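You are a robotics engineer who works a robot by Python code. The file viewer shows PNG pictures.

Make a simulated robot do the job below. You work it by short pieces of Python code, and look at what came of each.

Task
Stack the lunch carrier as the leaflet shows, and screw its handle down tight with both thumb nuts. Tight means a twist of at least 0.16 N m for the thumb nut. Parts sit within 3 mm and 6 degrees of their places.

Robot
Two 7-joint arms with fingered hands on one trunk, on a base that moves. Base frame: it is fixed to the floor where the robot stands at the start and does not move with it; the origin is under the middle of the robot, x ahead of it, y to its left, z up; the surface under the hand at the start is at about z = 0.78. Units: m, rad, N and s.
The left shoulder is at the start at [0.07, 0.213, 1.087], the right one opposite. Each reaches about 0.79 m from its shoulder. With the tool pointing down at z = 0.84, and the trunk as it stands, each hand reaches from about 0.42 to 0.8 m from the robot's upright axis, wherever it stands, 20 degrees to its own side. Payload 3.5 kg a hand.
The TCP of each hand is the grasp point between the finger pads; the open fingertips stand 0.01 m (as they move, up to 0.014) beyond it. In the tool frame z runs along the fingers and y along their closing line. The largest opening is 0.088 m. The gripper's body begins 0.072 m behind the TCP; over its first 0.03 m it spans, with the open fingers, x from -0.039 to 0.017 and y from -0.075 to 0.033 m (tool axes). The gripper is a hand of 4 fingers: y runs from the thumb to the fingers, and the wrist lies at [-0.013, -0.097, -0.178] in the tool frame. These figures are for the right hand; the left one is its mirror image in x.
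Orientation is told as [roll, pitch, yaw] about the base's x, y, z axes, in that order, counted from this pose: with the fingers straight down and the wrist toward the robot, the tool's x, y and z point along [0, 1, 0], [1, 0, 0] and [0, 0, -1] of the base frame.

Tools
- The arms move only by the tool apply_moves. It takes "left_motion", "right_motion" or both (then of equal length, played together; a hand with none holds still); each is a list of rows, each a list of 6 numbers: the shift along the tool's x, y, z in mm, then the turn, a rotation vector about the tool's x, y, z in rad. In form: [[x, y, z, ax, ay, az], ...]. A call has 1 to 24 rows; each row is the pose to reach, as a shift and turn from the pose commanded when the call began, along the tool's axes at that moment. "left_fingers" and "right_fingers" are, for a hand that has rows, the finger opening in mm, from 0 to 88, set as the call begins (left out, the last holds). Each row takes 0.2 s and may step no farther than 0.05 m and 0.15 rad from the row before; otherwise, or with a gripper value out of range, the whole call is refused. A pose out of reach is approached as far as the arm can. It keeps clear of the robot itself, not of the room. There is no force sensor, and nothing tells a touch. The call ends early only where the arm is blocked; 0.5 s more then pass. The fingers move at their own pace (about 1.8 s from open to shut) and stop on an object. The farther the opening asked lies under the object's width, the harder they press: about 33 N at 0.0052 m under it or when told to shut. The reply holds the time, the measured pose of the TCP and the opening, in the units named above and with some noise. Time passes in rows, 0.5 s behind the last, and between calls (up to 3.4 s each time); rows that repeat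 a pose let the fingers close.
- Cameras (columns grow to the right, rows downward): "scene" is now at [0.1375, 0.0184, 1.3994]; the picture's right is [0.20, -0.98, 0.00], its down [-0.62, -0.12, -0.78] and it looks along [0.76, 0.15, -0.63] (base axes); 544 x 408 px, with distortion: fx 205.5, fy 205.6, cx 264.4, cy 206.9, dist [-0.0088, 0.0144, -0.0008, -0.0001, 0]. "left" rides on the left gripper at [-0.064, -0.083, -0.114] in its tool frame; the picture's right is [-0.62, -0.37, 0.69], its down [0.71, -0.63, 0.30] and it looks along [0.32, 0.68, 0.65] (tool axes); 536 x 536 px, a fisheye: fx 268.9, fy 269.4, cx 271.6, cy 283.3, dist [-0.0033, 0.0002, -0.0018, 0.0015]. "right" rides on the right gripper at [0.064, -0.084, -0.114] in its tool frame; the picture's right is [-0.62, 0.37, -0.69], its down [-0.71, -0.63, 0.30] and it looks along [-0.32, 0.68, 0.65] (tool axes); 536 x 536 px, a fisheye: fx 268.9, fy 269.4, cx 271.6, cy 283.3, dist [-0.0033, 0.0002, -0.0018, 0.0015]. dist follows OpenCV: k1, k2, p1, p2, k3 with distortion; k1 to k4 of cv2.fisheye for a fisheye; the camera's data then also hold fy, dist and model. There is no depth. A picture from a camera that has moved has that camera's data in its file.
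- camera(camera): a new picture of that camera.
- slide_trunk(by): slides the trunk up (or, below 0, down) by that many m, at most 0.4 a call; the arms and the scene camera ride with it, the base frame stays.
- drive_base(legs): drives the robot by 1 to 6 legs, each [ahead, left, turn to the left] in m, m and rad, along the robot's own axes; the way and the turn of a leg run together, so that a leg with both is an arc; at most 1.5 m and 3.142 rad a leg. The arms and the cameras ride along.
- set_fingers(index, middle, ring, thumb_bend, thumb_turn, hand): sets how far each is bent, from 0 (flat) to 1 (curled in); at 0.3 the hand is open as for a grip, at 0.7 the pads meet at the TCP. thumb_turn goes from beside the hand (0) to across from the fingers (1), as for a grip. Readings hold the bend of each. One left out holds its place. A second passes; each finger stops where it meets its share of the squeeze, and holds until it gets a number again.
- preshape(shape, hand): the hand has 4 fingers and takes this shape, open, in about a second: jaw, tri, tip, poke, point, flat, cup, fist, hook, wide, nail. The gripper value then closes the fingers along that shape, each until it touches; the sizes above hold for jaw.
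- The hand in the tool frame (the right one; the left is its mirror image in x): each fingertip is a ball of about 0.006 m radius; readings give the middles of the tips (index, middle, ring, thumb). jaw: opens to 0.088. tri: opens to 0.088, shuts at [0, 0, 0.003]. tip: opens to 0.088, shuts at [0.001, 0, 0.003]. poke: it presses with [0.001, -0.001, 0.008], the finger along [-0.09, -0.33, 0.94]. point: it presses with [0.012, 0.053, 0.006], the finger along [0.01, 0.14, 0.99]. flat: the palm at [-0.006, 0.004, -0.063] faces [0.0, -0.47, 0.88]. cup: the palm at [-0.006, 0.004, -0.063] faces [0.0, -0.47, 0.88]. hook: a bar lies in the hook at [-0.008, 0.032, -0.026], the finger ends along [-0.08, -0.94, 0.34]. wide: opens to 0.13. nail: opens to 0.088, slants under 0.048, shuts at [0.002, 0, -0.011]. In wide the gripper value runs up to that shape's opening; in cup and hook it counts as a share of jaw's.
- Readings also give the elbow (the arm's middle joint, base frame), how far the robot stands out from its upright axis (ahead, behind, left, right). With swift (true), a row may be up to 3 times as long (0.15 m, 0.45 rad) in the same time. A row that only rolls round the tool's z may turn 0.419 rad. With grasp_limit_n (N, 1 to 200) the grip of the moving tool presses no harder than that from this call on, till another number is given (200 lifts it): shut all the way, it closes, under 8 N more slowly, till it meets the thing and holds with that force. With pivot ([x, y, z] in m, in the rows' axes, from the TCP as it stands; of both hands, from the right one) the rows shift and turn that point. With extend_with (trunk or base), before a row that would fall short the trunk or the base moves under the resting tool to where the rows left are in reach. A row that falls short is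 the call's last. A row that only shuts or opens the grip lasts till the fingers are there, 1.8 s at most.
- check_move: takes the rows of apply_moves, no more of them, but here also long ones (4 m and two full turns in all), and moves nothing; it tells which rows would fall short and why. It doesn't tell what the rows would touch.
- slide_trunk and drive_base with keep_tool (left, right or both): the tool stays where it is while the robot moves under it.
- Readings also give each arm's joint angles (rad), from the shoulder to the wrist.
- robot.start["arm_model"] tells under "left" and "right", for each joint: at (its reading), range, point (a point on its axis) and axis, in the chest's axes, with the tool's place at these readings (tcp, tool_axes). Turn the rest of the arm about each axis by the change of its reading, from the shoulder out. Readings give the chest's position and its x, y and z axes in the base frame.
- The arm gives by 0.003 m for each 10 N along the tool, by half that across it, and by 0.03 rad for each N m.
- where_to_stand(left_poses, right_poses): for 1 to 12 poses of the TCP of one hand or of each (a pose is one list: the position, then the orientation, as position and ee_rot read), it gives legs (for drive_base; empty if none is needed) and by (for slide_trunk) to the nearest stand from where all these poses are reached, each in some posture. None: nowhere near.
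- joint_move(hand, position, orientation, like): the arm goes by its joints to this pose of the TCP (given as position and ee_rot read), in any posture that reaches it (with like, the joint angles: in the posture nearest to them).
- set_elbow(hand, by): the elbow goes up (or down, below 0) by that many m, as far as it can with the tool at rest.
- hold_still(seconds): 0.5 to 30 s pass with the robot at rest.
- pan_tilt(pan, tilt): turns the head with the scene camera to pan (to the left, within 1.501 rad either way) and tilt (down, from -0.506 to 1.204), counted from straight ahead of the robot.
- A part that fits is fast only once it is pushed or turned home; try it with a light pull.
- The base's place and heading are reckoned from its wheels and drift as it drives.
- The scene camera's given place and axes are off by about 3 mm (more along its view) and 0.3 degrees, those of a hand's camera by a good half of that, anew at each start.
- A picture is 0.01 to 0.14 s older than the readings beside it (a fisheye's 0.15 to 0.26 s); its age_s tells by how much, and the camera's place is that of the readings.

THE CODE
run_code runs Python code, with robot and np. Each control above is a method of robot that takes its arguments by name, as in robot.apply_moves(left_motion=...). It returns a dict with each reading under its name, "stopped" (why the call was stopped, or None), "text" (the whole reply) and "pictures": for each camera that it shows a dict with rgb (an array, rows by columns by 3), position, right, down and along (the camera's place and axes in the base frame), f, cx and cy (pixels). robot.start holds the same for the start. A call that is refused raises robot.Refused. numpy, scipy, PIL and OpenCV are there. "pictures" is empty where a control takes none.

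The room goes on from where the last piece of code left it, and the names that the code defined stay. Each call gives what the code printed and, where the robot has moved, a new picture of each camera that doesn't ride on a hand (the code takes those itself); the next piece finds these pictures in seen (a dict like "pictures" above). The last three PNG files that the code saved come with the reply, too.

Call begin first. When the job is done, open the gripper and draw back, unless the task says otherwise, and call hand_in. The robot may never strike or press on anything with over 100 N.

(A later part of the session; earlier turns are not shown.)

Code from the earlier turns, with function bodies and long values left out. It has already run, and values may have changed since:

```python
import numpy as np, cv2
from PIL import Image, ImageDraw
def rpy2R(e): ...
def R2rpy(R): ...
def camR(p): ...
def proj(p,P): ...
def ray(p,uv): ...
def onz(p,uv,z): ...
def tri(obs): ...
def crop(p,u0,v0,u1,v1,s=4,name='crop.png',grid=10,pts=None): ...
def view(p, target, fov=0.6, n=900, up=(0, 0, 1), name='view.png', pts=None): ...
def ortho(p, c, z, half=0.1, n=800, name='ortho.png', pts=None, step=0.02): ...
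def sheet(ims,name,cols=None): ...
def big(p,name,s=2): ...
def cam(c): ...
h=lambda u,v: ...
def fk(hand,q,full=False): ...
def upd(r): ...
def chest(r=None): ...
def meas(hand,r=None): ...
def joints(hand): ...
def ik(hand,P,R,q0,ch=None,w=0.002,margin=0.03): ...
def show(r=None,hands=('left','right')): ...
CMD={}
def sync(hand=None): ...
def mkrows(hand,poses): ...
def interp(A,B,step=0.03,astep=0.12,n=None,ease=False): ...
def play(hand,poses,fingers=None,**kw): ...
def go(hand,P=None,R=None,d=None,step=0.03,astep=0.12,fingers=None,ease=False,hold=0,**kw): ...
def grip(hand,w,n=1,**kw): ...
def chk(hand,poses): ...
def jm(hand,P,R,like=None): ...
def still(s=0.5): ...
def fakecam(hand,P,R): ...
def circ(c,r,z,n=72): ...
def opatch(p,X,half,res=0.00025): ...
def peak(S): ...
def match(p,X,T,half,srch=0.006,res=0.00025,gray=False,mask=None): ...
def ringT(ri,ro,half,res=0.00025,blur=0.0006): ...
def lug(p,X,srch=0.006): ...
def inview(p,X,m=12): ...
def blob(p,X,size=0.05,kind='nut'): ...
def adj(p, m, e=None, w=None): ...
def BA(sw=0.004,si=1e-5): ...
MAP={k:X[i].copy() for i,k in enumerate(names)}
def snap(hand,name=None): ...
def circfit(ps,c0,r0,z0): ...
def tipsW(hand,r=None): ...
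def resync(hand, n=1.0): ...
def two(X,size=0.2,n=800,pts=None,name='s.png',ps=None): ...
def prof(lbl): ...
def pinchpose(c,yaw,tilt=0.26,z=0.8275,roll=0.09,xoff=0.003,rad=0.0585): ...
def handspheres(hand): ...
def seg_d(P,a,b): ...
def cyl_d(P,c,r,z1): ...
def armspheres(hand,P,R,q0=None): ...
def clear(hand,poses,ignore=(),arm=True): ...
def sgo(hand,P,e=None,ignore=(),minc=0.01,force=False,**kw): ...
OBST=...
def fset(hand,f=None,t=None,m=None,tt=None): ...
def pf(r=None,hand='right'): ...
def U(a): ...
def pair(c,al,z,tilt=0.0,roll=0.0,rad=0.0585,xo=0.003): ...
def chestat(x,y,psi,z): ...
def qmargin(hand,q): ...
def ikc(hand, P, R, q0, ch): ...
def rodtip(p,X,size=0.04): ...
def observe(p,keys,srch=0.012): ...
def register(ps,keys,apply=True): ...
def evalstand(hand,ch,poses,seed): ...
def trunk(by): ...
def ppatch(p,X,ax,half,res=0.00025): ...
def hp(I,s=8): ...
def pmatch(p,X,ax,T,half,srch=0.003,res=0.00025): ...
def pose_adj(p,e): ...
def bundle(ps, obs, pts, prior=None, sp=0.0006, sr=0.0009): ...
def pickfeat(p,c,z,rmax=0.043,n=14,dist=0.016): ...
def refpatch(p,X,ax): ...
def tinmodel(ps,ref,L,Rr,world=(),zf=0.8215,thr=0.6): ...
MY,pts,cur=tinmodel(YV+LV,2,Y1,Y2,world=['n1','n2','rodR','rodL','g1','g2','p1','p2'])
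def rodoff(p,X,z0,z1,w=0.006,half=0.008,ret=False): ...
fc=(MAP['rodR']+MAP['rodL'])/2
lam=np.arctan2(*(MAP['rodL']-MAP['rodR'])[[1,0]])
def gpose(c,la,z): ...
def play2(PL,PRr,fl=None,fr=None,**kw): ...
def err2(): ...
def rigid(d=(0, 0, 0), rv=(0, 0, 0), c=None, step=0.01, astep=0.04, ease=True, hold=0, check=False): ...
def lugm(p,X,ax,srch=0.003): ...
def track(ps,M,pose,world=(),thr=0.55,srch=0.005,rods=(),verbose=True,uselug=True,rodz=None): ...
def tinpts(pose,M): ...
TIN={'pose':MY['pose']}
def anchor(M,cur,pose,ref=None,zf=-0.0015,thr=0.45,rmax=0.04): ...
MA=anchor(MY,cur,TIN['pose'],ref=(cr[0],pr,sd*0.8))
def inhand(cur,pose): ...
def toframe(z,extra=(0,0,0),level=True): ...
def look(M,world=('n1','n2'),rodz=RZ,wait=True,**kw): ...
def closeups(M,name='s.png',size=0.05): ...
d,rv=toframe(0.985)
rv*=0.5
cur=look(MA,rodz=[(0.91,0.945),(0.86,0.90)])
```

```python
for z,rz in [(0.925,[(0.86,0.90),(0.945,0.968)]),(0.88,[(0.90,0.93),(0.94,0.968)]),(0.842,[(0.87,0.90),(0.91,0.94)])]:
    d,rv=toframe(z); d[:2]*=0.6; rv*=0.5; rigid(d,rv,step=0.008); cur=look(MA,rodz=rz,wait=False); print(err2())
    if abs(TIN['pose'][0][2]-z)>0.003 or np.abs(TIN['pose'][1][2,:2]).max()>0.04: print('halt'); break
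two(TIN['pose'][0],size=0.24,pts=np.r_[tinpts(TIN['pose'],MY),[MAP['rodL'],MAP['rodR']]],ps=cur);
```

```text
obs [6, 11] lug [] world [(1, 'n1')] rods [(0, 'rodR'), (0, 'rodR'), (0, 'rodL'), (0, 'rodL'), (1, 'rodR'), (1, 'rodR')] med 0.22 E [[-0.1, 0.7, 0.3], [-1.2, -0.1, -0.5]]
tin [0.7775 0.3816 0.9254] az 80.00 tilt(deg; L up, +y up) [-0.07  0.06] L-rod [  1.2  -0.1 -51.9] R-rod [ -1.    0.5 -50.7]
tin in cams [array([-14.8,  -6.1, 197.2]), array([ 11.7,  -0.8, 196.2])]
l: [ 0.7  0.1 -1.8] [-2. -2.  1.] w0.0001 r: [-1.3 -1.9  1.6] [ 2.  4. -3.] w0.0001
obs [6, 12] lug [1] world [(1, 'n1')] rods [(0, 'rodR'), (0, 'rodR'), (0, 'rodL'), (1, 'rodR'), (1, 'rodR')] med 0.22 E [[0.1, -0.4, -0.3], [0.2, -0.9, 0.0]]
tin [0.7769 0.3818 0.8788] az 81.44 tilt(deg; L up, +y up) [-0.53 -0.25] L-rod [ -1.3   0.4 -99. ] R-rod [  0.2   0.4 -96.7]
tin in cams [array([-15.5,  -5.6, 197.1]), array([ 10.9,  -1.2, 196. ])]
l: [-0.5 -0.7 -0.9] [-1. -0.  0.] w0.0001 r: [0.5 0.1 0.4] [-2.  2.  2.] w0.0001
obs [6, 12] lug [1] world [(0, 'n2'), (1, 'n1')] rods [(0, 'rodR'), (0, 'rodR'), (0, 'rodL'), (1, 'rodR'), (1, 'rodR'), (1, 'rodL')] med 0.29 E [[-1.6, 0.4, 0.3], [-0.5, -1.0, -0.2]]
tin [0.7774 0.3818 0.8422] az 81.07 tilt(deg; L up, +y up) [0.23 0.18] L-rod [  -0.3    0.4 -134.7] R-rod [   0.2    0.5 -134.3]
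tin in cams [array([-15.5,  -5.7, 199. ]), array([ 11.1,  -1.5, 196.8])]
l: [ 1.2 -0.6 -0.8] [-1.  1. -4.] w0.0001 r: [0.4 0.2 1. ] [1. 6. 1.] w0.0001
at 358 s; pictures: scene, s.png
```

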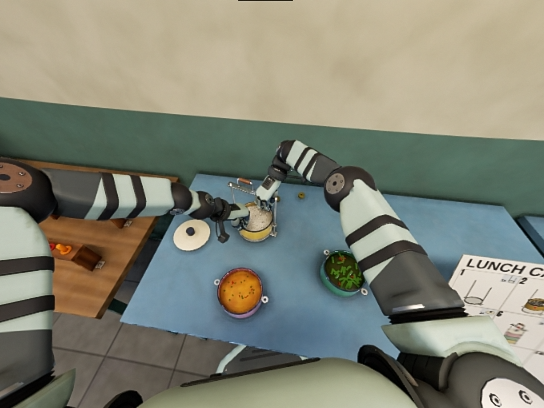

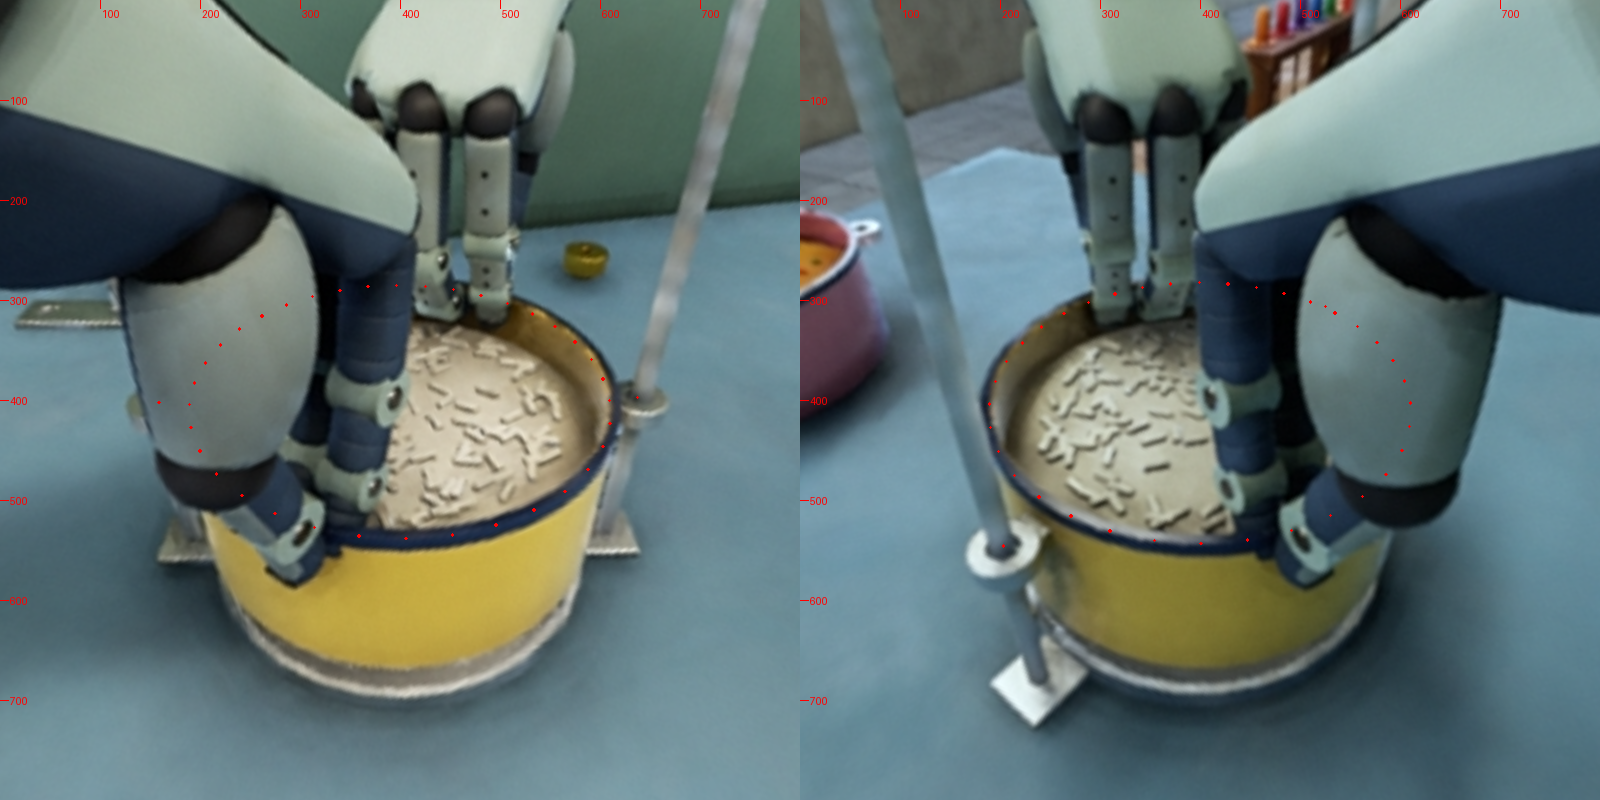

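```python
def seat(M,steps,rz):
    for dz in steps:
        z0=TIN['pose'][0][2]; rigid((0,0,-dz),step=0.002,ease=False,hold=1)
        a=snap('left'); b=snap('right'); TIN['pose'],cur=track([a,b],M,TIN['pose'],world=['n1','n2'],rods=['rodR','rodL'],rodz=rz,verbose=False); TIN['cur']=cur
        c,Rt=TIN['pose']; print('z %.4f'%c[2],'sank %.1f of %.1f'%((z0-c[2])*1000,dz*1000),'tilt',np.degrees(Rt[2,:2]).round(2),'xy',((c-fc)[:2]*1000).round(1),err2())
        if z0-c[2]<0.4*dz: break
seat(MA,[0.006,0.003,0.003,0.002,0.002],[(0.87,0.90),(0.91,0.94)])
two(TIN['pose'][0],size=0.24,pts=np.r_[tinpts(TIN['pose'],MY),[MAP['rodL'],MAP['rodR']]],ps=TIN['cur']);
```

```text
z 0.8374 sank 4.8 of 6.0 tilt [0.03 0.5 ] xy [-0.1 -0.5] l: [ 0.3 -0.4 -1.2] [ 1.  3. -4.] w0.0001 r: [ 0.5 -0.4  1. ] [ 3.  4. -0.] w0.0001
z 0.8347 sank 2.8 of 3.0 tilt [0.04 0.28] xy [ 0.  -0.5] l: [ 0.6 -0.5  0.2] [ 1.  3. -4.] w0.0001 r: [ 1.   0.6 -0.6] [ 3.  4. -0.] w0.0001
z 0.8316 sank 3.1 of 3.0 tilt [-0.22 -0.17] xy [ 0.1 -0. ] l: [ 0.9 -0.5 -0.4] [-1.  1. -4.] w0.0001 r: [0.1 0.  0.8] [ 2.  3. -0.] w0.0001
z 0.8304 sank 1.2 of 2.0 tilt [-0.15 -0.56] xy [ 0.2 -0.5] l: [-0.  -0.4 -1.3] [-1.  1. -4.] w0.0001 r: [ 1.4 -0.3  1.4] [ 2.  3. -0.] w0.0001
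z 0.8296 sank 0.8 of 2.0 tilt [-0.12  0.12] xy [ 0.3 -0.5] l: [-0.  -0.5  0.5] [-0. -2. -4.] w0.0001 r: [ 0.8 -0.1  2.7] [ 3.  1. -1.] w0.0001
at 361 s; pictures: scene, s.png
```

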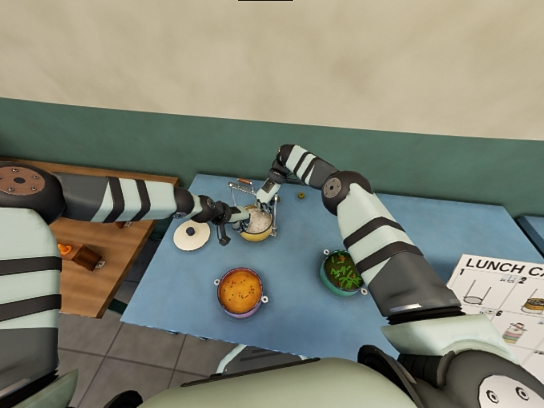

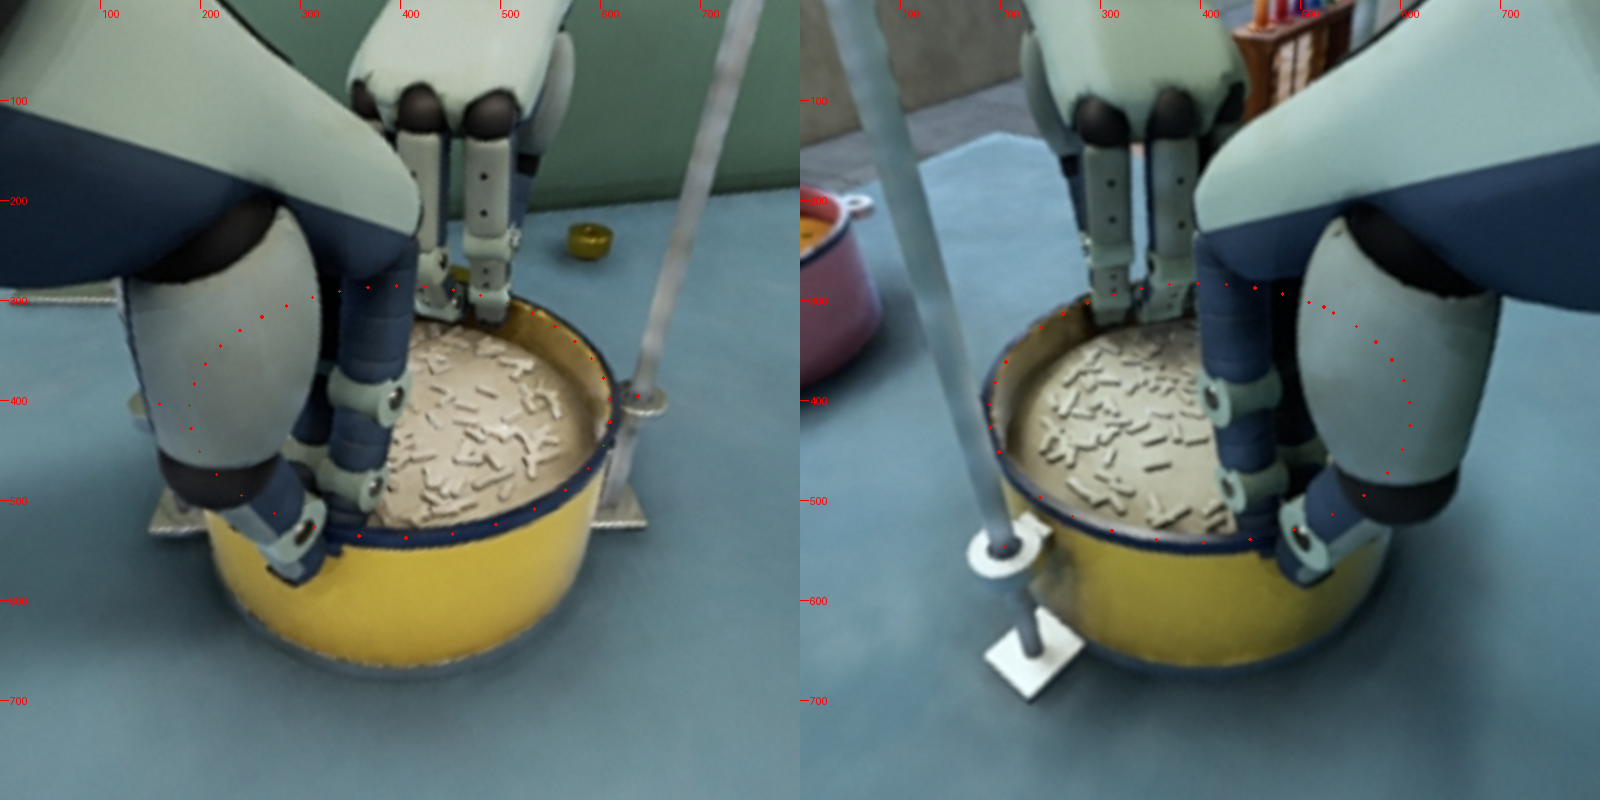

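```python
def release(M,zup):
    keep=TIN['pose']; rigid((0,0,0.001),ease=False); TIN['pose']=keep
    play2([CMD['left']]*3,[CMD['right']]*3,22,22); print(err2())
    rigid((0,0,0.02),step=0.005,ease=False); TIN['pose']=keep
    still(); a=snap('left'); b=snap('right'); keep,cur=track([a,b],M,keep,world=['n1','n2'],rods=['rodR','rodL'],rodz=[(0.91,0.94),(0.945,0.968)],thr=0.6)
    two(keep[0],size=0.24,pts=np.r_[tinpts(keep,M),[MAP['rodL'],MAP['rodR']]],ps=cur)
    rigid((0,0,zup-CMD['left'][0][2]),step=0.02); TIN['pose']=keep
release(MY,1.03); show()
OBST.pop('yellow'); OBST['stack']=('cyl',fc,0.063,0.838)
```

```text
l: [ 1.  -1.1 -0.2] [-3. -3. -3.] w0.0204 r: [0.  1.3 1.8] [ 4.  5. -1.] w0.0221
obs [4, 8] lug [1] world [(0, 'n2'), (1, 'n1')] rods [(0, 'rodR'), (0, 'rodR'), (1, 'rodR'), (1, 'rodR')] med 0.33 E [[-0.1, 0.2, -1.3], [-0.4, -0.6, 0.4]]
tin [0.7769 0.3806 0.8294] az 80.84 tilt(deg; L up, +y up) [-0.42  0.45] L-rod [  -0.5   -0.8 -148.3] R-rod [  -0.5   -0.6 -146.3]
left p [0.7281 0.4125 1.0285] rpy [-0.021  0.007 -0.615] w 0.0205 q [ 2.402  0.358  0.85   1.777  0.391 -0.374 -0.899] elb [0.4141 0.5942 1.3193]
right p [0.8218 0.3439 1.0298] rpy [ 0.05  -0.015  2.529] w 0.0221 q [ 2.004  0.037  0.609  0.628  0.445 -1.71  -2.264] elb [0.667  0.1518 1.2287]
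t 369.1 base [0.2626, 0.2179, 0.374] chest [0.268, 0.2181, 1.1243]
at 369 s; pictures: scene, s.png
```

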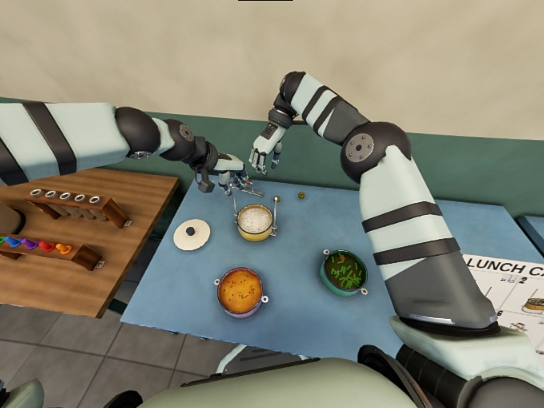

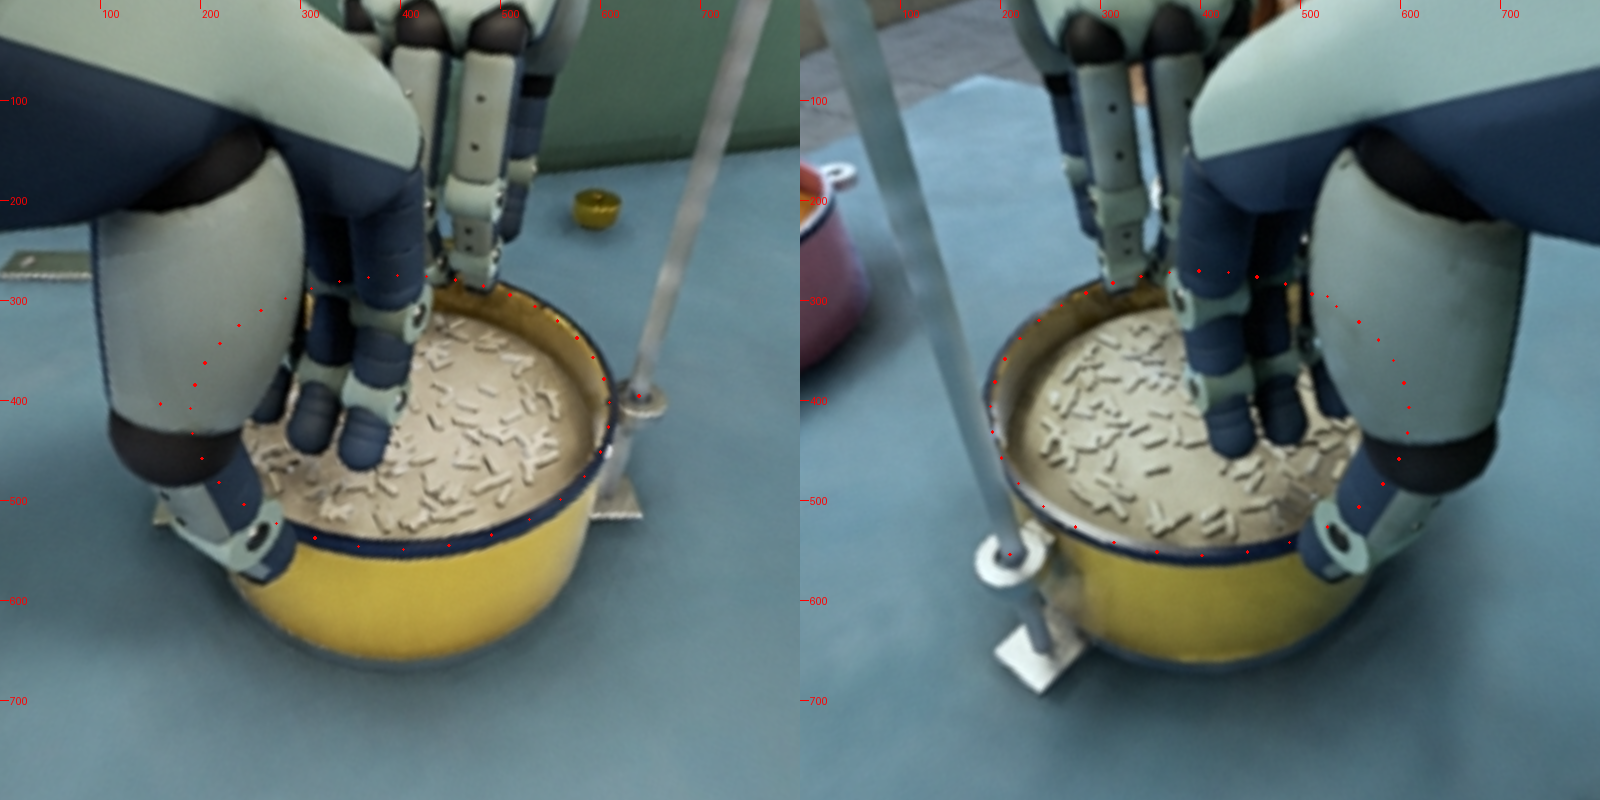

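```python
gc=(MAP['g1']+MAP['g2'])/2; OBST['green']=('cyl',gc,0.063,0.835)
sgo('left',(0.64,0.45,1.04),(0,0,-0.5))
sgo('right',(0.84,0.2,1.03),(0,0,2.1)); 
GV=[]
for P,e in [((0.80,0.10,1.0),(0,0,1.3)),((0.75,0.08,0.97),(0,0,0.5)),((0.73,0.06,0.93),(0.09,0.15,-0.3))]:
    sgo('right',P,e,minc=0.03); still(); GV.append(snap('right')); show(hands=['right']); print(clear('right',[meas('right')]))
b=GV[-1]; G1,s1=lug(b,MAP['g1']); G2,s2=lug(b,MAP['g2']); print(G1,G2,s1,s2,MAP['g1'],MAP['g2'])
sheet([Image.fromarray(p['rgb']) for p in GV],'s.png')
```

```text
right p [0.7995 0.1005 1.0007] rpy [ 0.003 -0.002  1.302] w 0.0221 q [ 2.491  1.257  0.869  1.873  1.007 -0.487 -1.724] elb [ 0.5817 -0.1801  1.2042]
t 377.5 base [0.2626, 0.2179, 0.374] chest [0.2682, 0.2176, 1.1256]
{'leaf': 0.113, 'green': 0.168, 'rodR': 0.175, 'wall': 0.201}
right p [0.7495 0.0785 0.9713] rpy [0.005 0.001 0.504] w 0.0221 q [ 2.62   1.443  0.883  2.4    1.274  0.126 -0.761] elb [ 0.5572 -0.2065  1.1683]
t 380.9 base [0.2626, 0.2179, 0.374] chest [0.2678, 0.2176, 1.1256]
{'leaf': 0.091, 'green': 0.125, 'table': 0.178, 'rodR': 0.201}
right p [0.7278 0.061  0.9302] rpy [ 0.09   0.149 -0.303] w 0.0221 q [2.651 1.058 0.581 2.487 1.318 0.208 0.375] elb [ 0.5896 -0.15    1.2514]
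t 384.3 base [0.2626, 0.2179, 0.374] chest [0.2678, 0.2178, 1.1252]
{'green': 0.082, 'leaf': 0.093, 'table': 0.134, 'rodR': 0.189}
[0.7112 0.1324 0.8264] [0.6141 0.0247 0.826 ] 0.95431215 0.86554456 [0.7119 0.1324 0.8264] [0.614  0.0253 0.826 ]
at 384 s; pictures: scene, s.png
```

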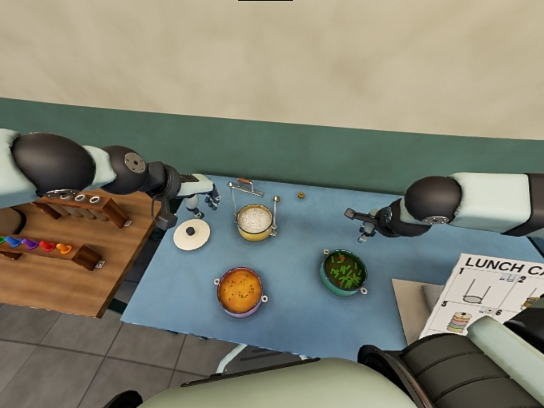

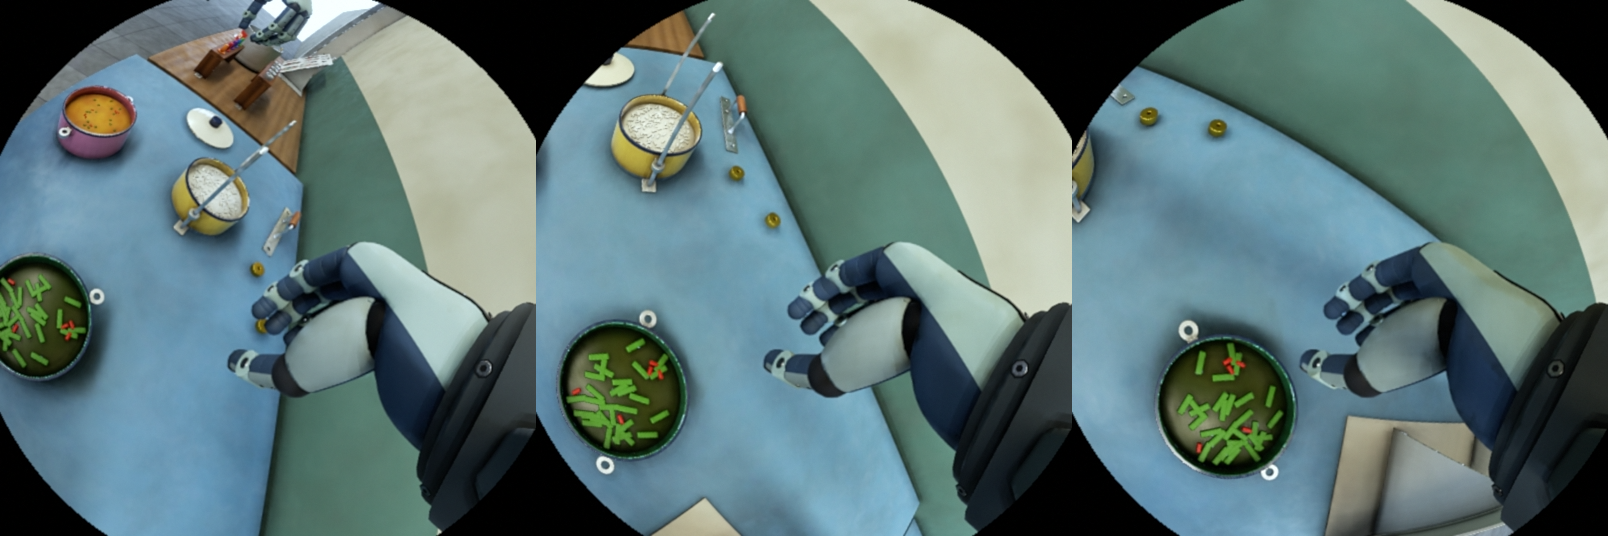

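```python
def drag(L,Rr,yaw0,S,lamS,name,tilt=-0.15,via=()):
    c=(L+Rr)/2; la=np.arctan2(*(L-Rr)[[1,0]])
    Pp,Rp=pinchpose(c,yaw0,tilt=tilt,z=0.8315,roll=0.09,rad=-0.0585)
    grip('right',28,1)
    sgo('right',Pp+[0,0,0.03],Rp,ignore=[name],minc=0.02); still(); print(clear('right',[meas('right')],ignore=[name]),(meas('right')[0]-CMD['right'][0])*1000); resync('right',0.6)
    sgo('right',Pp,Rp,ignore=[name],minc=0.02,step=0.006,ease=False,hold=1); pf(); print(clear('right',[meas('right')],ignore=[name]))
    ye=yaw0+lamS-la; poses=[]; last=CMD['right']
    for cc,yw in [(c,yaw0)]+[(v,yaw0+t*(ye-yaw0)) for v,t in via]+[(S,ye)]:
        nx=pinchpose(cc,yw,tilt=tilt,z=0.833,roll=0.09,rad=-0.0585); poses+=interp(last,nx,0.008,0.03); last=nx
    t=chk('right',poses[::max(1,len(poses)//12)]+poses[-1:]); cl=clear('right',poses[::3],ignore=[name]); print(cl)
    if 'every' not in t.split('\n')[0] or min(cl.values())<0.012: raise RuntimeError('path')
    pf(grip('right',0,4,grasp_limit_n=20))
    play('right',poses); pf(); go('right',d=[0,0,-0.002],step=0.002)
    pf(grip('right',28,3)); go('right',d=[0,0,0.05],step=0.01); still()
    b=snap('right'); S=np.array([S[0],S[1],0.8263])
    L,s1=lug(b,S+0.072*U(lamS),0.018); Rr,s2=lug(b,S-0.072*U(lamS),0.018); c=(L+Rr)/2
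    print(L,Rr,s1,s2,np.linalg.norm(L-Rr),c,np.degrees(np.arctan2(*(L-Rr)[[1,0]]))); OBST[name]=('cyl',c,0.063,0.835)
    view(b,c,fov=1.1,n=700,pts=np.r_[circ(c,0.06,0.8335,36),[L,Rr]])
    return L,Rr,b
G1,G2,b=drag(G1,G2,-0.3,(0.74,0.17,0),np.radians(72),'green')
```

```text
{'table': 0.066, 'leaf': 0.085, 'rodR': 0.172, 'pink': 0.229} [-1.198   0.3538  1.4   ]
388.6 0.0268 [ 0.0198  0.0203  0.0194 -0.0202  0.0027  0.003   0.0012  0.0035] [0.58, 0.57, 0.58, 0.58, 1.0] [0.7206, 0.0653, 0.8306] [0.091, 0.148, -0.301]
{'table': 0.034, 'leaf': 0.064, 'rodR': 0.169, 'pink': 0.209}
every row is in reach
{'table': 0.036, 'leaf': 0.065, 'rodR': 0.068, 'stack': 0.125}
390.7 0.0 [ 0.0062  0.0064  0.0037 -0.0032  0.0026  0.0021 -0.0012  0.002 ] [0.7, 0.7, 0.71, 0.7, 1.0] [0.7204, 0.0652, 0.8303] [0.091, 0.148, -0.3]
395.3 0.0 [ 0.0053  0.0057  0.0029 -0.0036  0.0027  0.0033  0.0003  0.0018] [0.7, 0.7, 0.71, 0.7, 1.0] [0.7986, 0.1802, 0.8345] [0.09, 0.156, 0.122]
397.8 0.0257 [ 0.0203  0.0207  0.0198 -0.0211  0.004   0.0047 -0.0005  0.0033] [0.57, 0.57, 0.58, 0.59, 1.0] [0.7984, 0.182, 0.8315] [0.09, 0.156, 0.12]
[0.7607 0.2407 0.8263] [0.7135 0.1042 0.8263] 0.94211817 0.65716904 0.14440469413248846 [0.7371 0.1725 0.8263] 70.92196055804436
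at 400 s; pictures: scene, view.png
```

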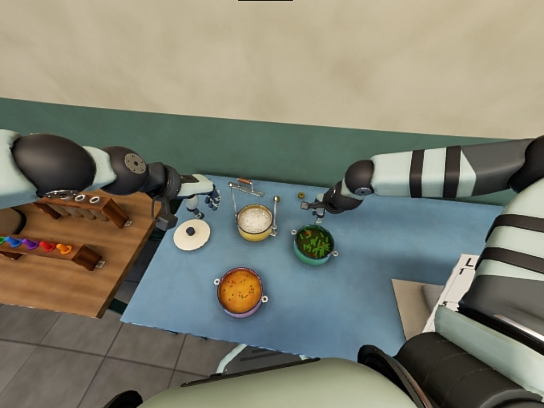

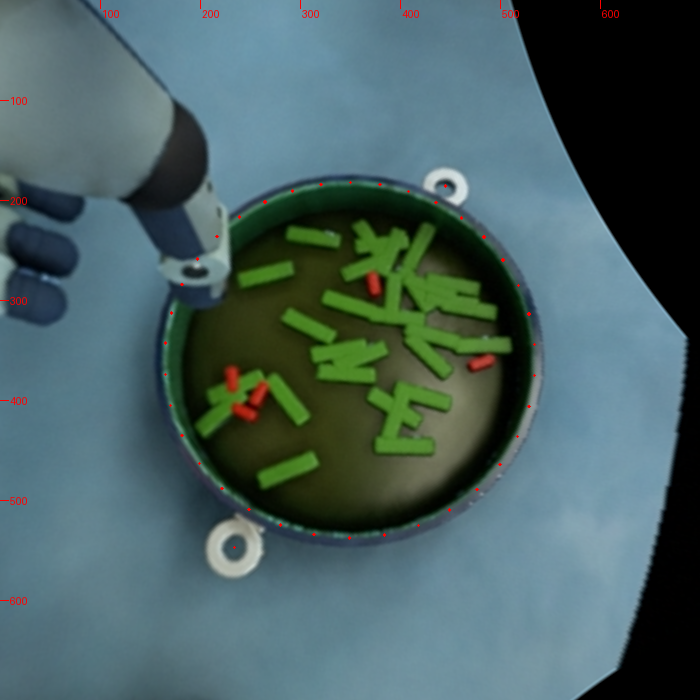

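```python
def modelviews(c,first):
    V=[first]
    for d_,e in [((0.05,-0.04,0.95),(0,0,0.3)),((0.06,-0.04,0.95),(0,0,0.9)),((0.05,-0.05,0.95),(0,0,1.6))]:
        sgo('right',(c[0]+d_[0],c[1]+d_[1],d_[2]),e,minc=0.02); still(); V.append(snap('right'))
    return V
gc=(G1+G2)/2; GV=modelviews(gc,b)
LV=[]
for P,e in [((0.66,0.50,1.0),(0,0,0.0)),((0.66,0.36,1.0),(0,0,0.0)),((0.68,0.24,0.97),(0,0,-0.3))]:
    sgo('left',P,e,minc=0.02); still(); LV.append(snap('left'))
MAP['g1']=G1.copy(); MAP['g2']=G2.copy()
MG,pts,cur=tinmodel(GV+LV,1,G1,G2,world=['n1','n2','p1','p2'],zf=0.8245)
def rodfix(cur,zr=((0.93,0.968),)):
    out={}
    for k in ['rodR','rodL']:
        A=[];bb=[]
        for i,p in enumerate(cur):
          for z0,z1 in zr:
            X=MAP[k].copy(); X[2]=(z0+z1)/2
            if not inview(p,X): continue
            off,w_,qq,n=rodoff(p,X,z0,z1)
            if 0.0052<w_<0.0068 and qq>2.2 and abs(off)<0.003: A.append(n[:2]); bb.append(off)
        A=np.array(A).reshape(-1,2); bb=np.array(bb)
        dx=np.linalg.solve(A.T@A+0.1*np.eye(2),A.T@bb); print(k,'shift',(dx*1000).round(2),'res',((A@dx-bb)*1000).round(2),A.round(1).tolist()); out[k]=MAP[k]+np.r_[dx,0]
    print(np.linalg.norm(out['rodL']-out['rodR']),np.degrees(np.arctan2(*(out['rodL']-out['rodR'])[[1,0]])))
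    return out
rf=rodfix(cur,((0.93,0.968),(0.88,0.92)))
for k in ['n1','n2','p1','p2']: print(k,(pts[k]-MAP[k])*1000)
```

```text
BA n 117 med 0.26 outliers [(0, 'f12', 1.0)]
BA n 116 med 0.26 outliers [(0, 'f12', 0.9)]
per picture [17, 18, 16, 16, 14, 18, 17]
E [[-0.4  0.1  0.1 -0.1  0.4  0.1]
 [ 0.3 -0.1 -0.   0.  -0.3  0.1]
 [ 0.   0.4 -0.2  0.1 -0.   0. ]
 [-1.7 -1.2  0.  -0.4  0.5 -0.2]
 [ 0.3  0.4  0.3  0.1 -0.4  0.3]
 [ 0.4 -0.4  0.5 -0.4 -0.6 -0.1]
 [ 0.2  0.4 -1.4  0.2  0.3  0.5]]
lugs [0.7602 0.241  0.8261] [0.713  0.1046 0.8258] 0.1443232267393624 az 70.87998511022046 z [0.8254 0.8256 0.8255 0.8253 0.8255 0.8256 0.8252 0.8254 0.8248 0.8254 0.8253 0.8258 0.8253 0.8248]
rodR shift [ 0.23 -0.48] res [-0.16 -0.16  0.07  0.17  0.08 -0.27  0.15  0.05  0.02 -0.13  0.2   0.  ] [[-0.9, 0.4], [-0.9, 0.4], [-0.9, 0.5], [-0.9, 0.5], [-0.9, 0.3], [-0.9, 0.3], [-1.0, 0.1], [-1.0, 0.1], [0.5, 0.8], [0.5, 0.8], [-0.1, 1.0], [-0.1, 1.0]]
rodL shift [-1.18 -0.74] res [ 0.04  0.01  0.21 -0.23] [[-1.0, 0.3], [-0.1, 1.0], [-0.1, 1.0], [-0.8, 0.6]]
0.1433070631317356 81.4149240396545
n1 [-0.2966 -0.2567 -0.1041]
n2 [-0.3106 -0.0395 -0.3518]
p1 [ 0.0687 -0.7759  2.6536]
p2 [-0.155  -0.0034 -0.2295]
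at 416 s; pictures: scene
```

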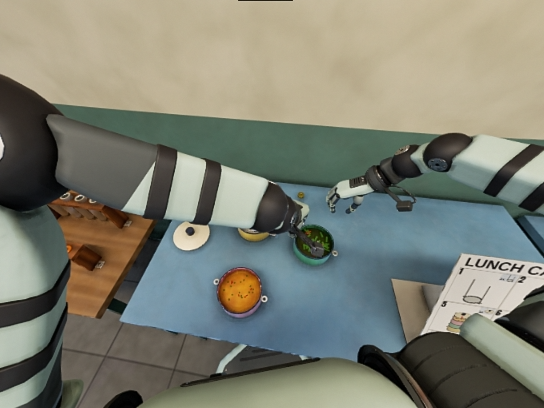

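```python
def setrods(rf):
    global fc,lam
    fc=(rf['rodR']+rf['rodL'])/2; lam=np.arctan2(*(rf['rodL']-rf['rodR'])[[1,0]])
    MAP['rodL']=fc+0.0719*U(lam); MAP['rodR']=fc-0.0719*U(lam)
    for k in ('rodR','rodL'): OBST[k]=('seg',(*MAP[k][:2],0.78),(*MAP[k][:2],0.979),0.003)
setrods(rf)
def grab2(M,name,refp,world=(),zf=-0.001,thr=0.5):
    c,Rt=M['pose']; la=np.arctan2(Rt[1,0],Rt[0,0]); GP=gpose(c,la,0.8315)
    grip('left',28,1)
    for h_ in ('right','left'):
        sgo(h_,GP[h_][0]+[0,0,0.12],GP[h_][1],minc=0.012); sgo(h_,GP[h_][0]+[0,0,0.03],GP[h_][1],ignore=[name],minc=0.012)
    still(); print(err2()); print(clear('right',[meas('right')]),clear('left',[meas('left')]))
    a=snap('left'); b=snap('right'); track([a,b],M,M['pose'],world=world)
    resync('left',0.6); resync('right',0.6)
    PL=interp(CMD['left'],GP['left'],0.006); PRr=interp(CMD['right'],GP['right'],n=len(PL))
    play2(PL+PL[-1:],PRr+PRr[-1:]); print(err2())
    play2([CMD['left']]*4,[CMD['right']]*4,0,0,grasp_limit_n=200); still(); print(err2()); pf(hand='left'); pf()
    a=snap('left'); b=snap('right'); TIN['pose'],cur=track([a,b],M,M['pose'],world=world)
    pr,cr=track([refp],M,M['pose'],verbose=False); sd=np.median([T.std() for T in M['T'].values()])
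    MA=anchor(M,cur,TIN['pose'],ref=(cr[0],pr,sd*0.7),zf=zf,thr=thr)
    rigid(d=(0,0,0.012),step=0.003); still(); print(err2())
    a=snap('left'); b=snap('right'); print('pred',TIN['pose'][0]); TIN['pose'],cur=track([a,b],MA,TIN['pose'],world=world); inhand(cur,TIN['pose'])
    two(TIN['pose'][0],size=0.2,pts=tinpts(TIN['pose'],M),ps=cur)
    return MA
MA=grab2(MG,'green',GV[1],world=['n2','p2'])
```

```text
l: [-1.5 -0.8 -0.5] [ 2.  1. -4.] w0.0257 r: [ 0.9  1.6 -0.3] [1. 2. 0.] w0.0257
{'green': 0.012, 'other': 0.027, 'table': 0.066, 'leaf': 0.119} {'green': 0.013, 'other': 0.027, 'rodR': 0.062, 'table': 0.067}
obs [8, 7] lug [0, 1] world [(1, 'n2'), (1, 'p2')] rods [] med 0.6 E [[0.2, 0.5, -0.0], [-1.4, -0.0, 0.9]]
tin [0.7372 0.1738 0.8257] az 70.90 tilt(deg; L up, +y up) [-0.12 -0.05] L-rod [ -26.9 -209.9 -151. ] R-rod [ -52.7 -204.1 -151. ]
l: [2.9 0.3 0.8] [ 1. -5. -4.] w0.0257 r: [-0.8  1.   1.2] [2. 3. 0.] w0.0261
l: [ 2.5  0.3 -0.7] [-3. -3. -3.] w0.0001 r: [-0.4 -0.   1.1] [1. 3. 3.] w0.0
429.4 0.0001 [ 0.0031  0.0031  0.0069 -0.0056  0.0037  0.0022 -0.0003  0.0022] [0.7, 0.71, 0.7, 0.7, 1.0] [0.6964, 0.2132, 0.8308] [-0.06, -0.004, -0.808]
429.4 0.0 [ 0.0022  0.0016  0.0048 -0.0071  0.0026  0.001   0.001   0.0013] [0.7, 0.72, 0.7, 0.7, 1.0] [0.7746, 0.1285, 0.8326] [0.091, -0.003, 2.34]
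obs [4, 6] lug [1] world [(1, 'n2'), (1, 'p2')] rods [] med 0.42 E [[-0.2, 0.1, -0.2], [-0.2, -0.1, 0.5]]
tin [0.7374 0.174  0.826 ] az 71.03 tilt(deg; L up, +y up) [-0.5   0.18] L-rod [ -26.8 -209.6 -151.1] R-rod [ -52.3 -203.9 -150.2]
{'left': 13, 'right': 12}
l: [ 0.7 -0.2 -1.5] [-1. -1. -1.] w0.0001 r: [-1.1 -2.3 -0.5] [3. 4. 3.] w0.0
pred [0.7374 0.174  0.838 ]
obs [13, 13] lug [1] world [(1, 'n2'), (1, 'p2')] rods [] med 0.13 E [[-1.0, -0.7, -0.5], [0.4, 0.9, 0.7]]
tin [0.7361 0.1735 0.8371] az 70.86 tilt(deg; L up, +y up) [ 0.1  -0.26] L-rod [ -27.9 -210.2 -139.3] R-rod [ -53.8 -204.3 -139.9]
tin in cams [array([-13.6,  -7. , 195.8]), array([ 12.5,  -1.4, 196.6])]
at 432 s; pictures: scene, s.png
```

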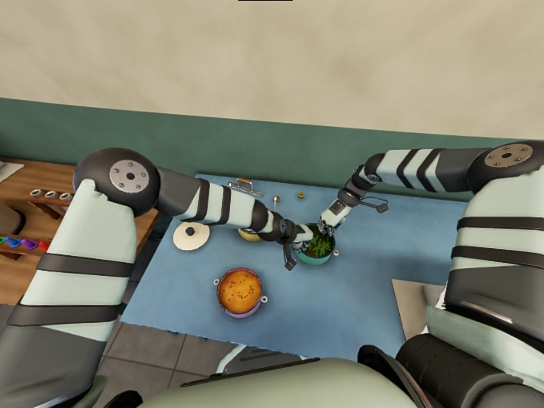

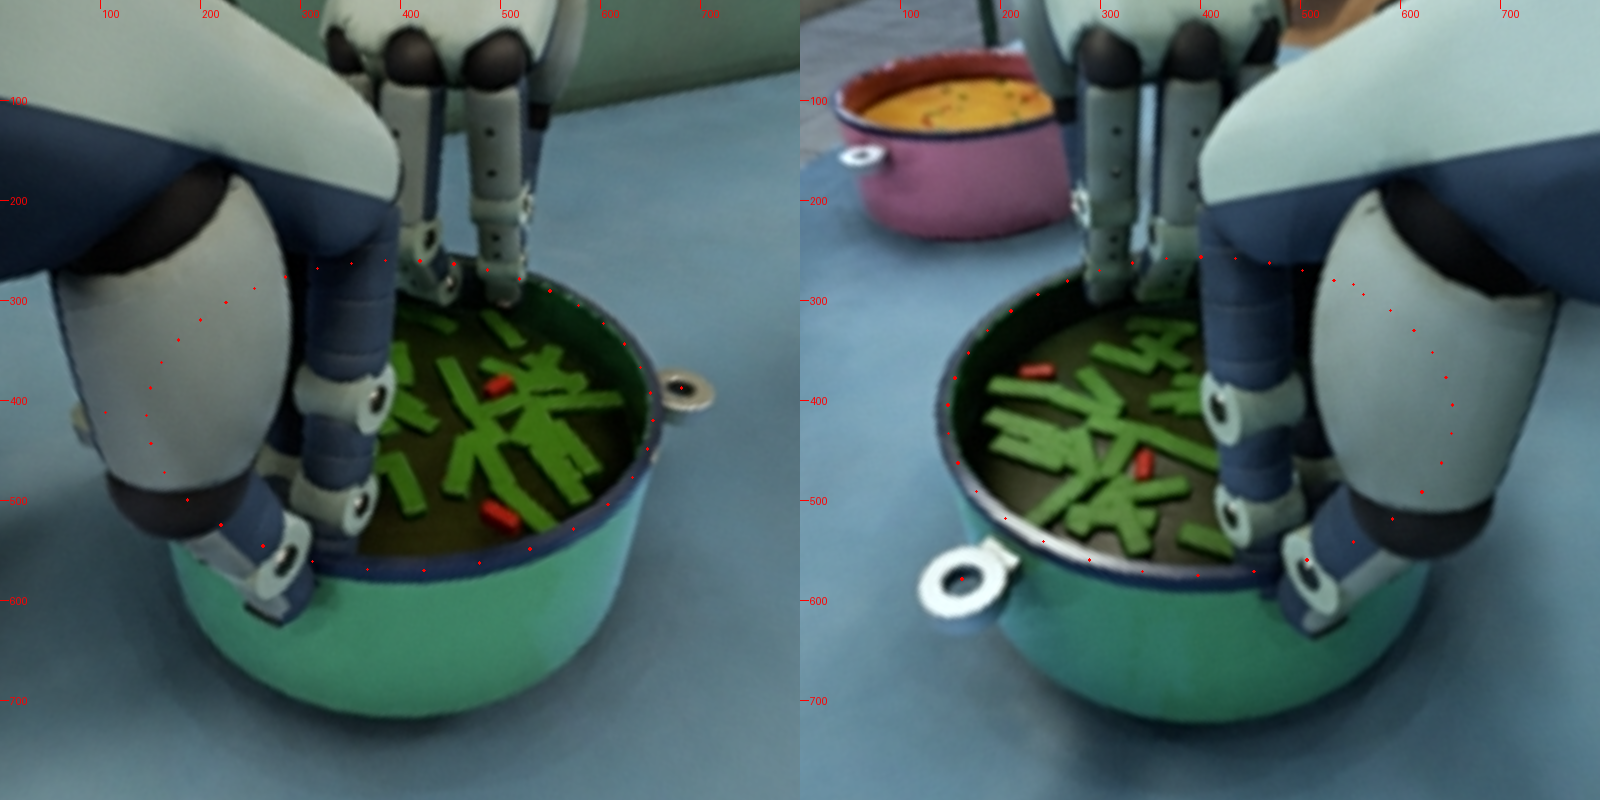

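```python
def carry(MA,name):
    rigid(d=(0,0,1.046-TIN['pose'][0][2]),step=0.016,check=[name,'table'])
    a=snap('left'); b=snap('right'); TIN['pose'],cur=track([a,b],MA,TIN['pose']); inhand(cur,TIN['pose'])
    d,rv=toframe(1.046); rigid(d,rv,step=0.015,check=[name,'table']); cur=look(MA,rodz=[(0.945,0.968),(0.90,0.94)]); print(err2())
    d,rv=toframe(0.993)
    if np.abs(d[:2]).max()>0.005: raise RuntimeError('off')
    rigid(d,rv,step=0.012); cur=look(MA,rodz=[(0.945,0.968),(0.90,0.94)]); print(err2())
    d,rv=toframe(0.990); rigid(d*[.7,.7,1],rv*0.7); cur=look(MA,rodz=[(0.945,0.968),(0.90,0.94)]); print(err2())
    closeups(MA)
carry(MA,'green')
```

```text
every row is in reach {'other': 0.042, 'rodR': 0.061, 'stack': 0.099, 'pink': 0.121} {'other': 0.04, 'rodR': 0.131, 'wall': 0.134, 'stack': 0.147}
obs [13, 13] lug [1] world [] rods [] med 0.34 E [[-0.5, -0.5, -0.3], [0.5, 0.5, 0.3]]
tin [0.7388 0.1731 1.0459] az 71.75 tilt(deg; L up, +y up) [ 1.31 -1.13] L-rod [ -26.3 -210.2   71. ] R-rod [ -50.  -205.1   67.3]
tin in cams [array([-14.1,  -6.2, 197.2]), array([ 12.1,  -1.4, 195.5])]
every row is in reach {'other': 0.044, 'rodR': 0.07, 'rodL': 0.076, 'stack': 0.202} {'other': 0.016, 'wall': 0.057, 'rodR': 0.071, 'rodL': 0.109}
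obs [14, 13] lug [0, 1] world [(1, 'n1'), (1, 'n2')] rods [(0, 'rodR'), (0, 'rodR'), (0, 'rodL'), (0, 'rodL'), (1, 'rodL')] med 0.42 E [[-1.4, -0.6, -0.2], [-0.8, -1.0, 0.7]]
tin [0.7731 0.3812 1.0464] az 81.47 tilt(deg; L up, +y up) [-1.18  0.13] L-rod [-3.9  0.7 68.4] R-rod [-3.8  0.2 71. ]
tin in cams [array([-14.3,  -6.2, 196.2]), array([ 11.7,  -1.7, 195.4])]
l: [ 1.4  1.4 -1.3] [-7.  0. -2.] w0.0001 r: [0.9 0.7 0.2] [-2.  3. -0.] w0.0
obs [13, 13] lug [1] world [(1, 'n1'), (1, 'n2')] rods [(0, 'rodR'), (0, 'rodL'), (1, 'rodR'), (1, 'rodL')] med 0.31 E [[0.3, -1.2, -0.4], [0.0, -1.0, 0.3]]
tin [0.7792 0.3805 0.992 ] az 81.27 tilt(deg; L up, +y up) [ 0.32 -0.37] L-rod [ 2.4 -0.1 15.8] R-rod [ 2.  -0.5 14.7]
tin in cams [array([-14.2,  -6.4, 198. ]), array([ 11.9,  -1.9, 195.3])]
l: [ 0.4  2.  -0.6] [-10.   0.   2.] w0.0001 r: [-0.7  0.9  0.2] [-2. -1.  1.] w0.0
obs [13, 13] lug [1] world [(1, 'n1'), (1, 'n2')] rods [(0, 'rodL'), (1, 'rodR'), (1, 'rodR')] med 0.37 E [[-0.2, 0.0, -0.2], [-1.0, 0.2, 0.1]]
tin [0.7774 0.3812 0.991 ] az 81.35 tilt(deg; L up, +y up) [ 0.19 -0.02] L-rod [ 0.5  0.7 14.7] R-rod [ 0.3  0.2 13.9]
tin in cams [array([-14.1,  -6.2, 197.2]), array([ 12. ,  -1.8, 195.3])]
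l: [ 2.2  2.  -1.5] [-6. -5.  0.] w0.0001 r: [ 0.5  0.7 -1.2] [-2. -5.  2.] w0.0
at 446 s; pictures: scene, s.png
```

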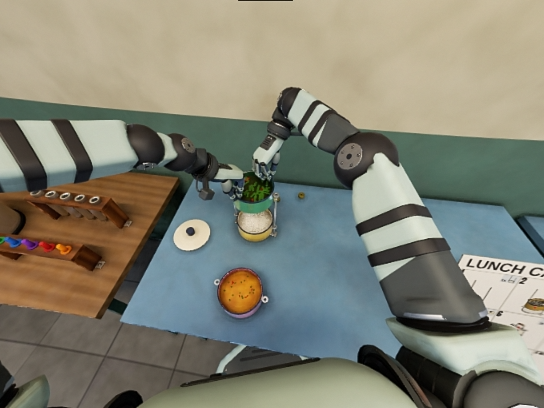

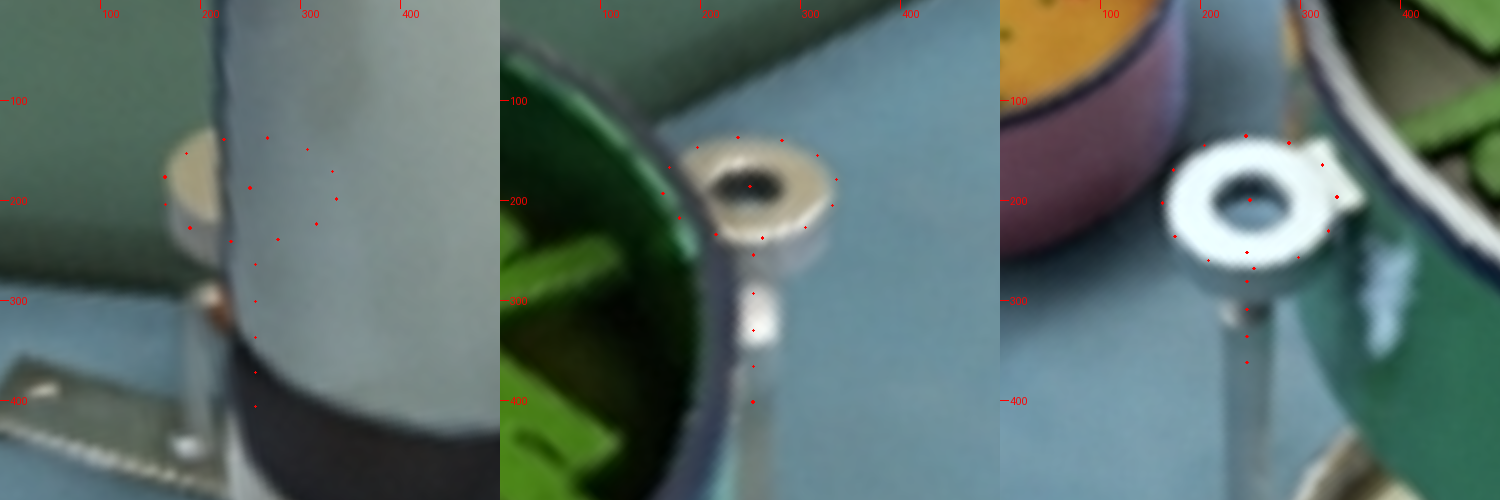

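```python
def thread(MA,zs,rz=[(0.945,0.968),(0.90,0.94)]):
    for z in zs:
        d,rv=toframe(z); d[:2]*=0.5; rv*=0.4; rigid(d,rv,step=0.003,ease=False); cur=look(MA,rodz=rz); print(err2())
        c,Rt=TIN['pose']
        if c[2]-z>0.0022 or np.abs(Rt[2,:2]).max()>0.025: print('halt at',z); return False
    return True
ok=thread(MA,[0.9885,0.985,0.981]); closeups(MA)
```

```text
obs [13, 13] lug [1] world [(1, 'n1'), (1, 'n2')] rods [(0, 'rodL'), (1, 'rodR')] med 0.3 E [[0.4, -0.9, 0.6], [0.2, -0.0, -0.4]]
tin [0.7766 0.3813 0.987 ] az 81.08 tilt(deg; L up, +y up) [0.76 0.36] L-rod [ 0.1  0.7 11.4] R-rod [-0.8  0.3  9.2]
tin in cams [array([-13.8,  -6.1, 196.1]), array([ 12.5,  -1.6, 195.8])]
l: [ 1.9  0.8 -0.9] [-3. -7. -0.] w0.0001 r: [ 0.6  0.3 -1.1] [ 1. -3.  3.] w0.0
obs [13, 13] lug [1] world [(1, 'n1'), (1, 'n2')] rods [(0, 'rodL'), (1, 'rodR'), (1, 'rodR')] med 0.29 E [[0.7, -0.7, -0.6], [-0.8, -0.0, 0.4]]
tin [0.7774 0.3801 0.9862] az 81.46 tilt(deg; L up, +y up) [ 0.05 -0.13] L-rod [ 0.4 -0.4  9.8] R-rod [ 0.4 -0.9  9.3]
tin in cams [array([-14. ,  -6.5, 197.4]), array([ 12. ,  -1.5, 194.8])]
l: [ 0.8  0.6 -1.2] [-2. -3.  2.] w0.0001 r: [ 0.4  0.1 -0.5] [ 2. -1.  2.] w0.0
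obs [13, 13] lug [1] world [(1, 'n1'), (1, 'n2')] rods [(0, 'rodR'), (0, 'rodL'), (1, 'rodR'), (1, 'rodR')] med 0.35 E [[0.9, -0.0, 0.6], [-0.7, 0.3, -0.7]]
tin [0.7778 0.3808 0.9824] az 81.48 tilt(deg; L up, +y up) [-0.07  0.01] L-rod [0.8 0.3 5.8] R-rod [ 0.9 -0.2  5.6]
tin in cams [array([-14. ,  -6.4, 196.9]), array([ 11.8,  -1.7, 194.8])]
l: [ 1.4  1.4 -0.9] [-1. -4.  2.] w0.0001 r: [-0.4  0.9  0.4] [-3.  3.  0.] w0.0
at 450 s; pictures: scene, s.png
```

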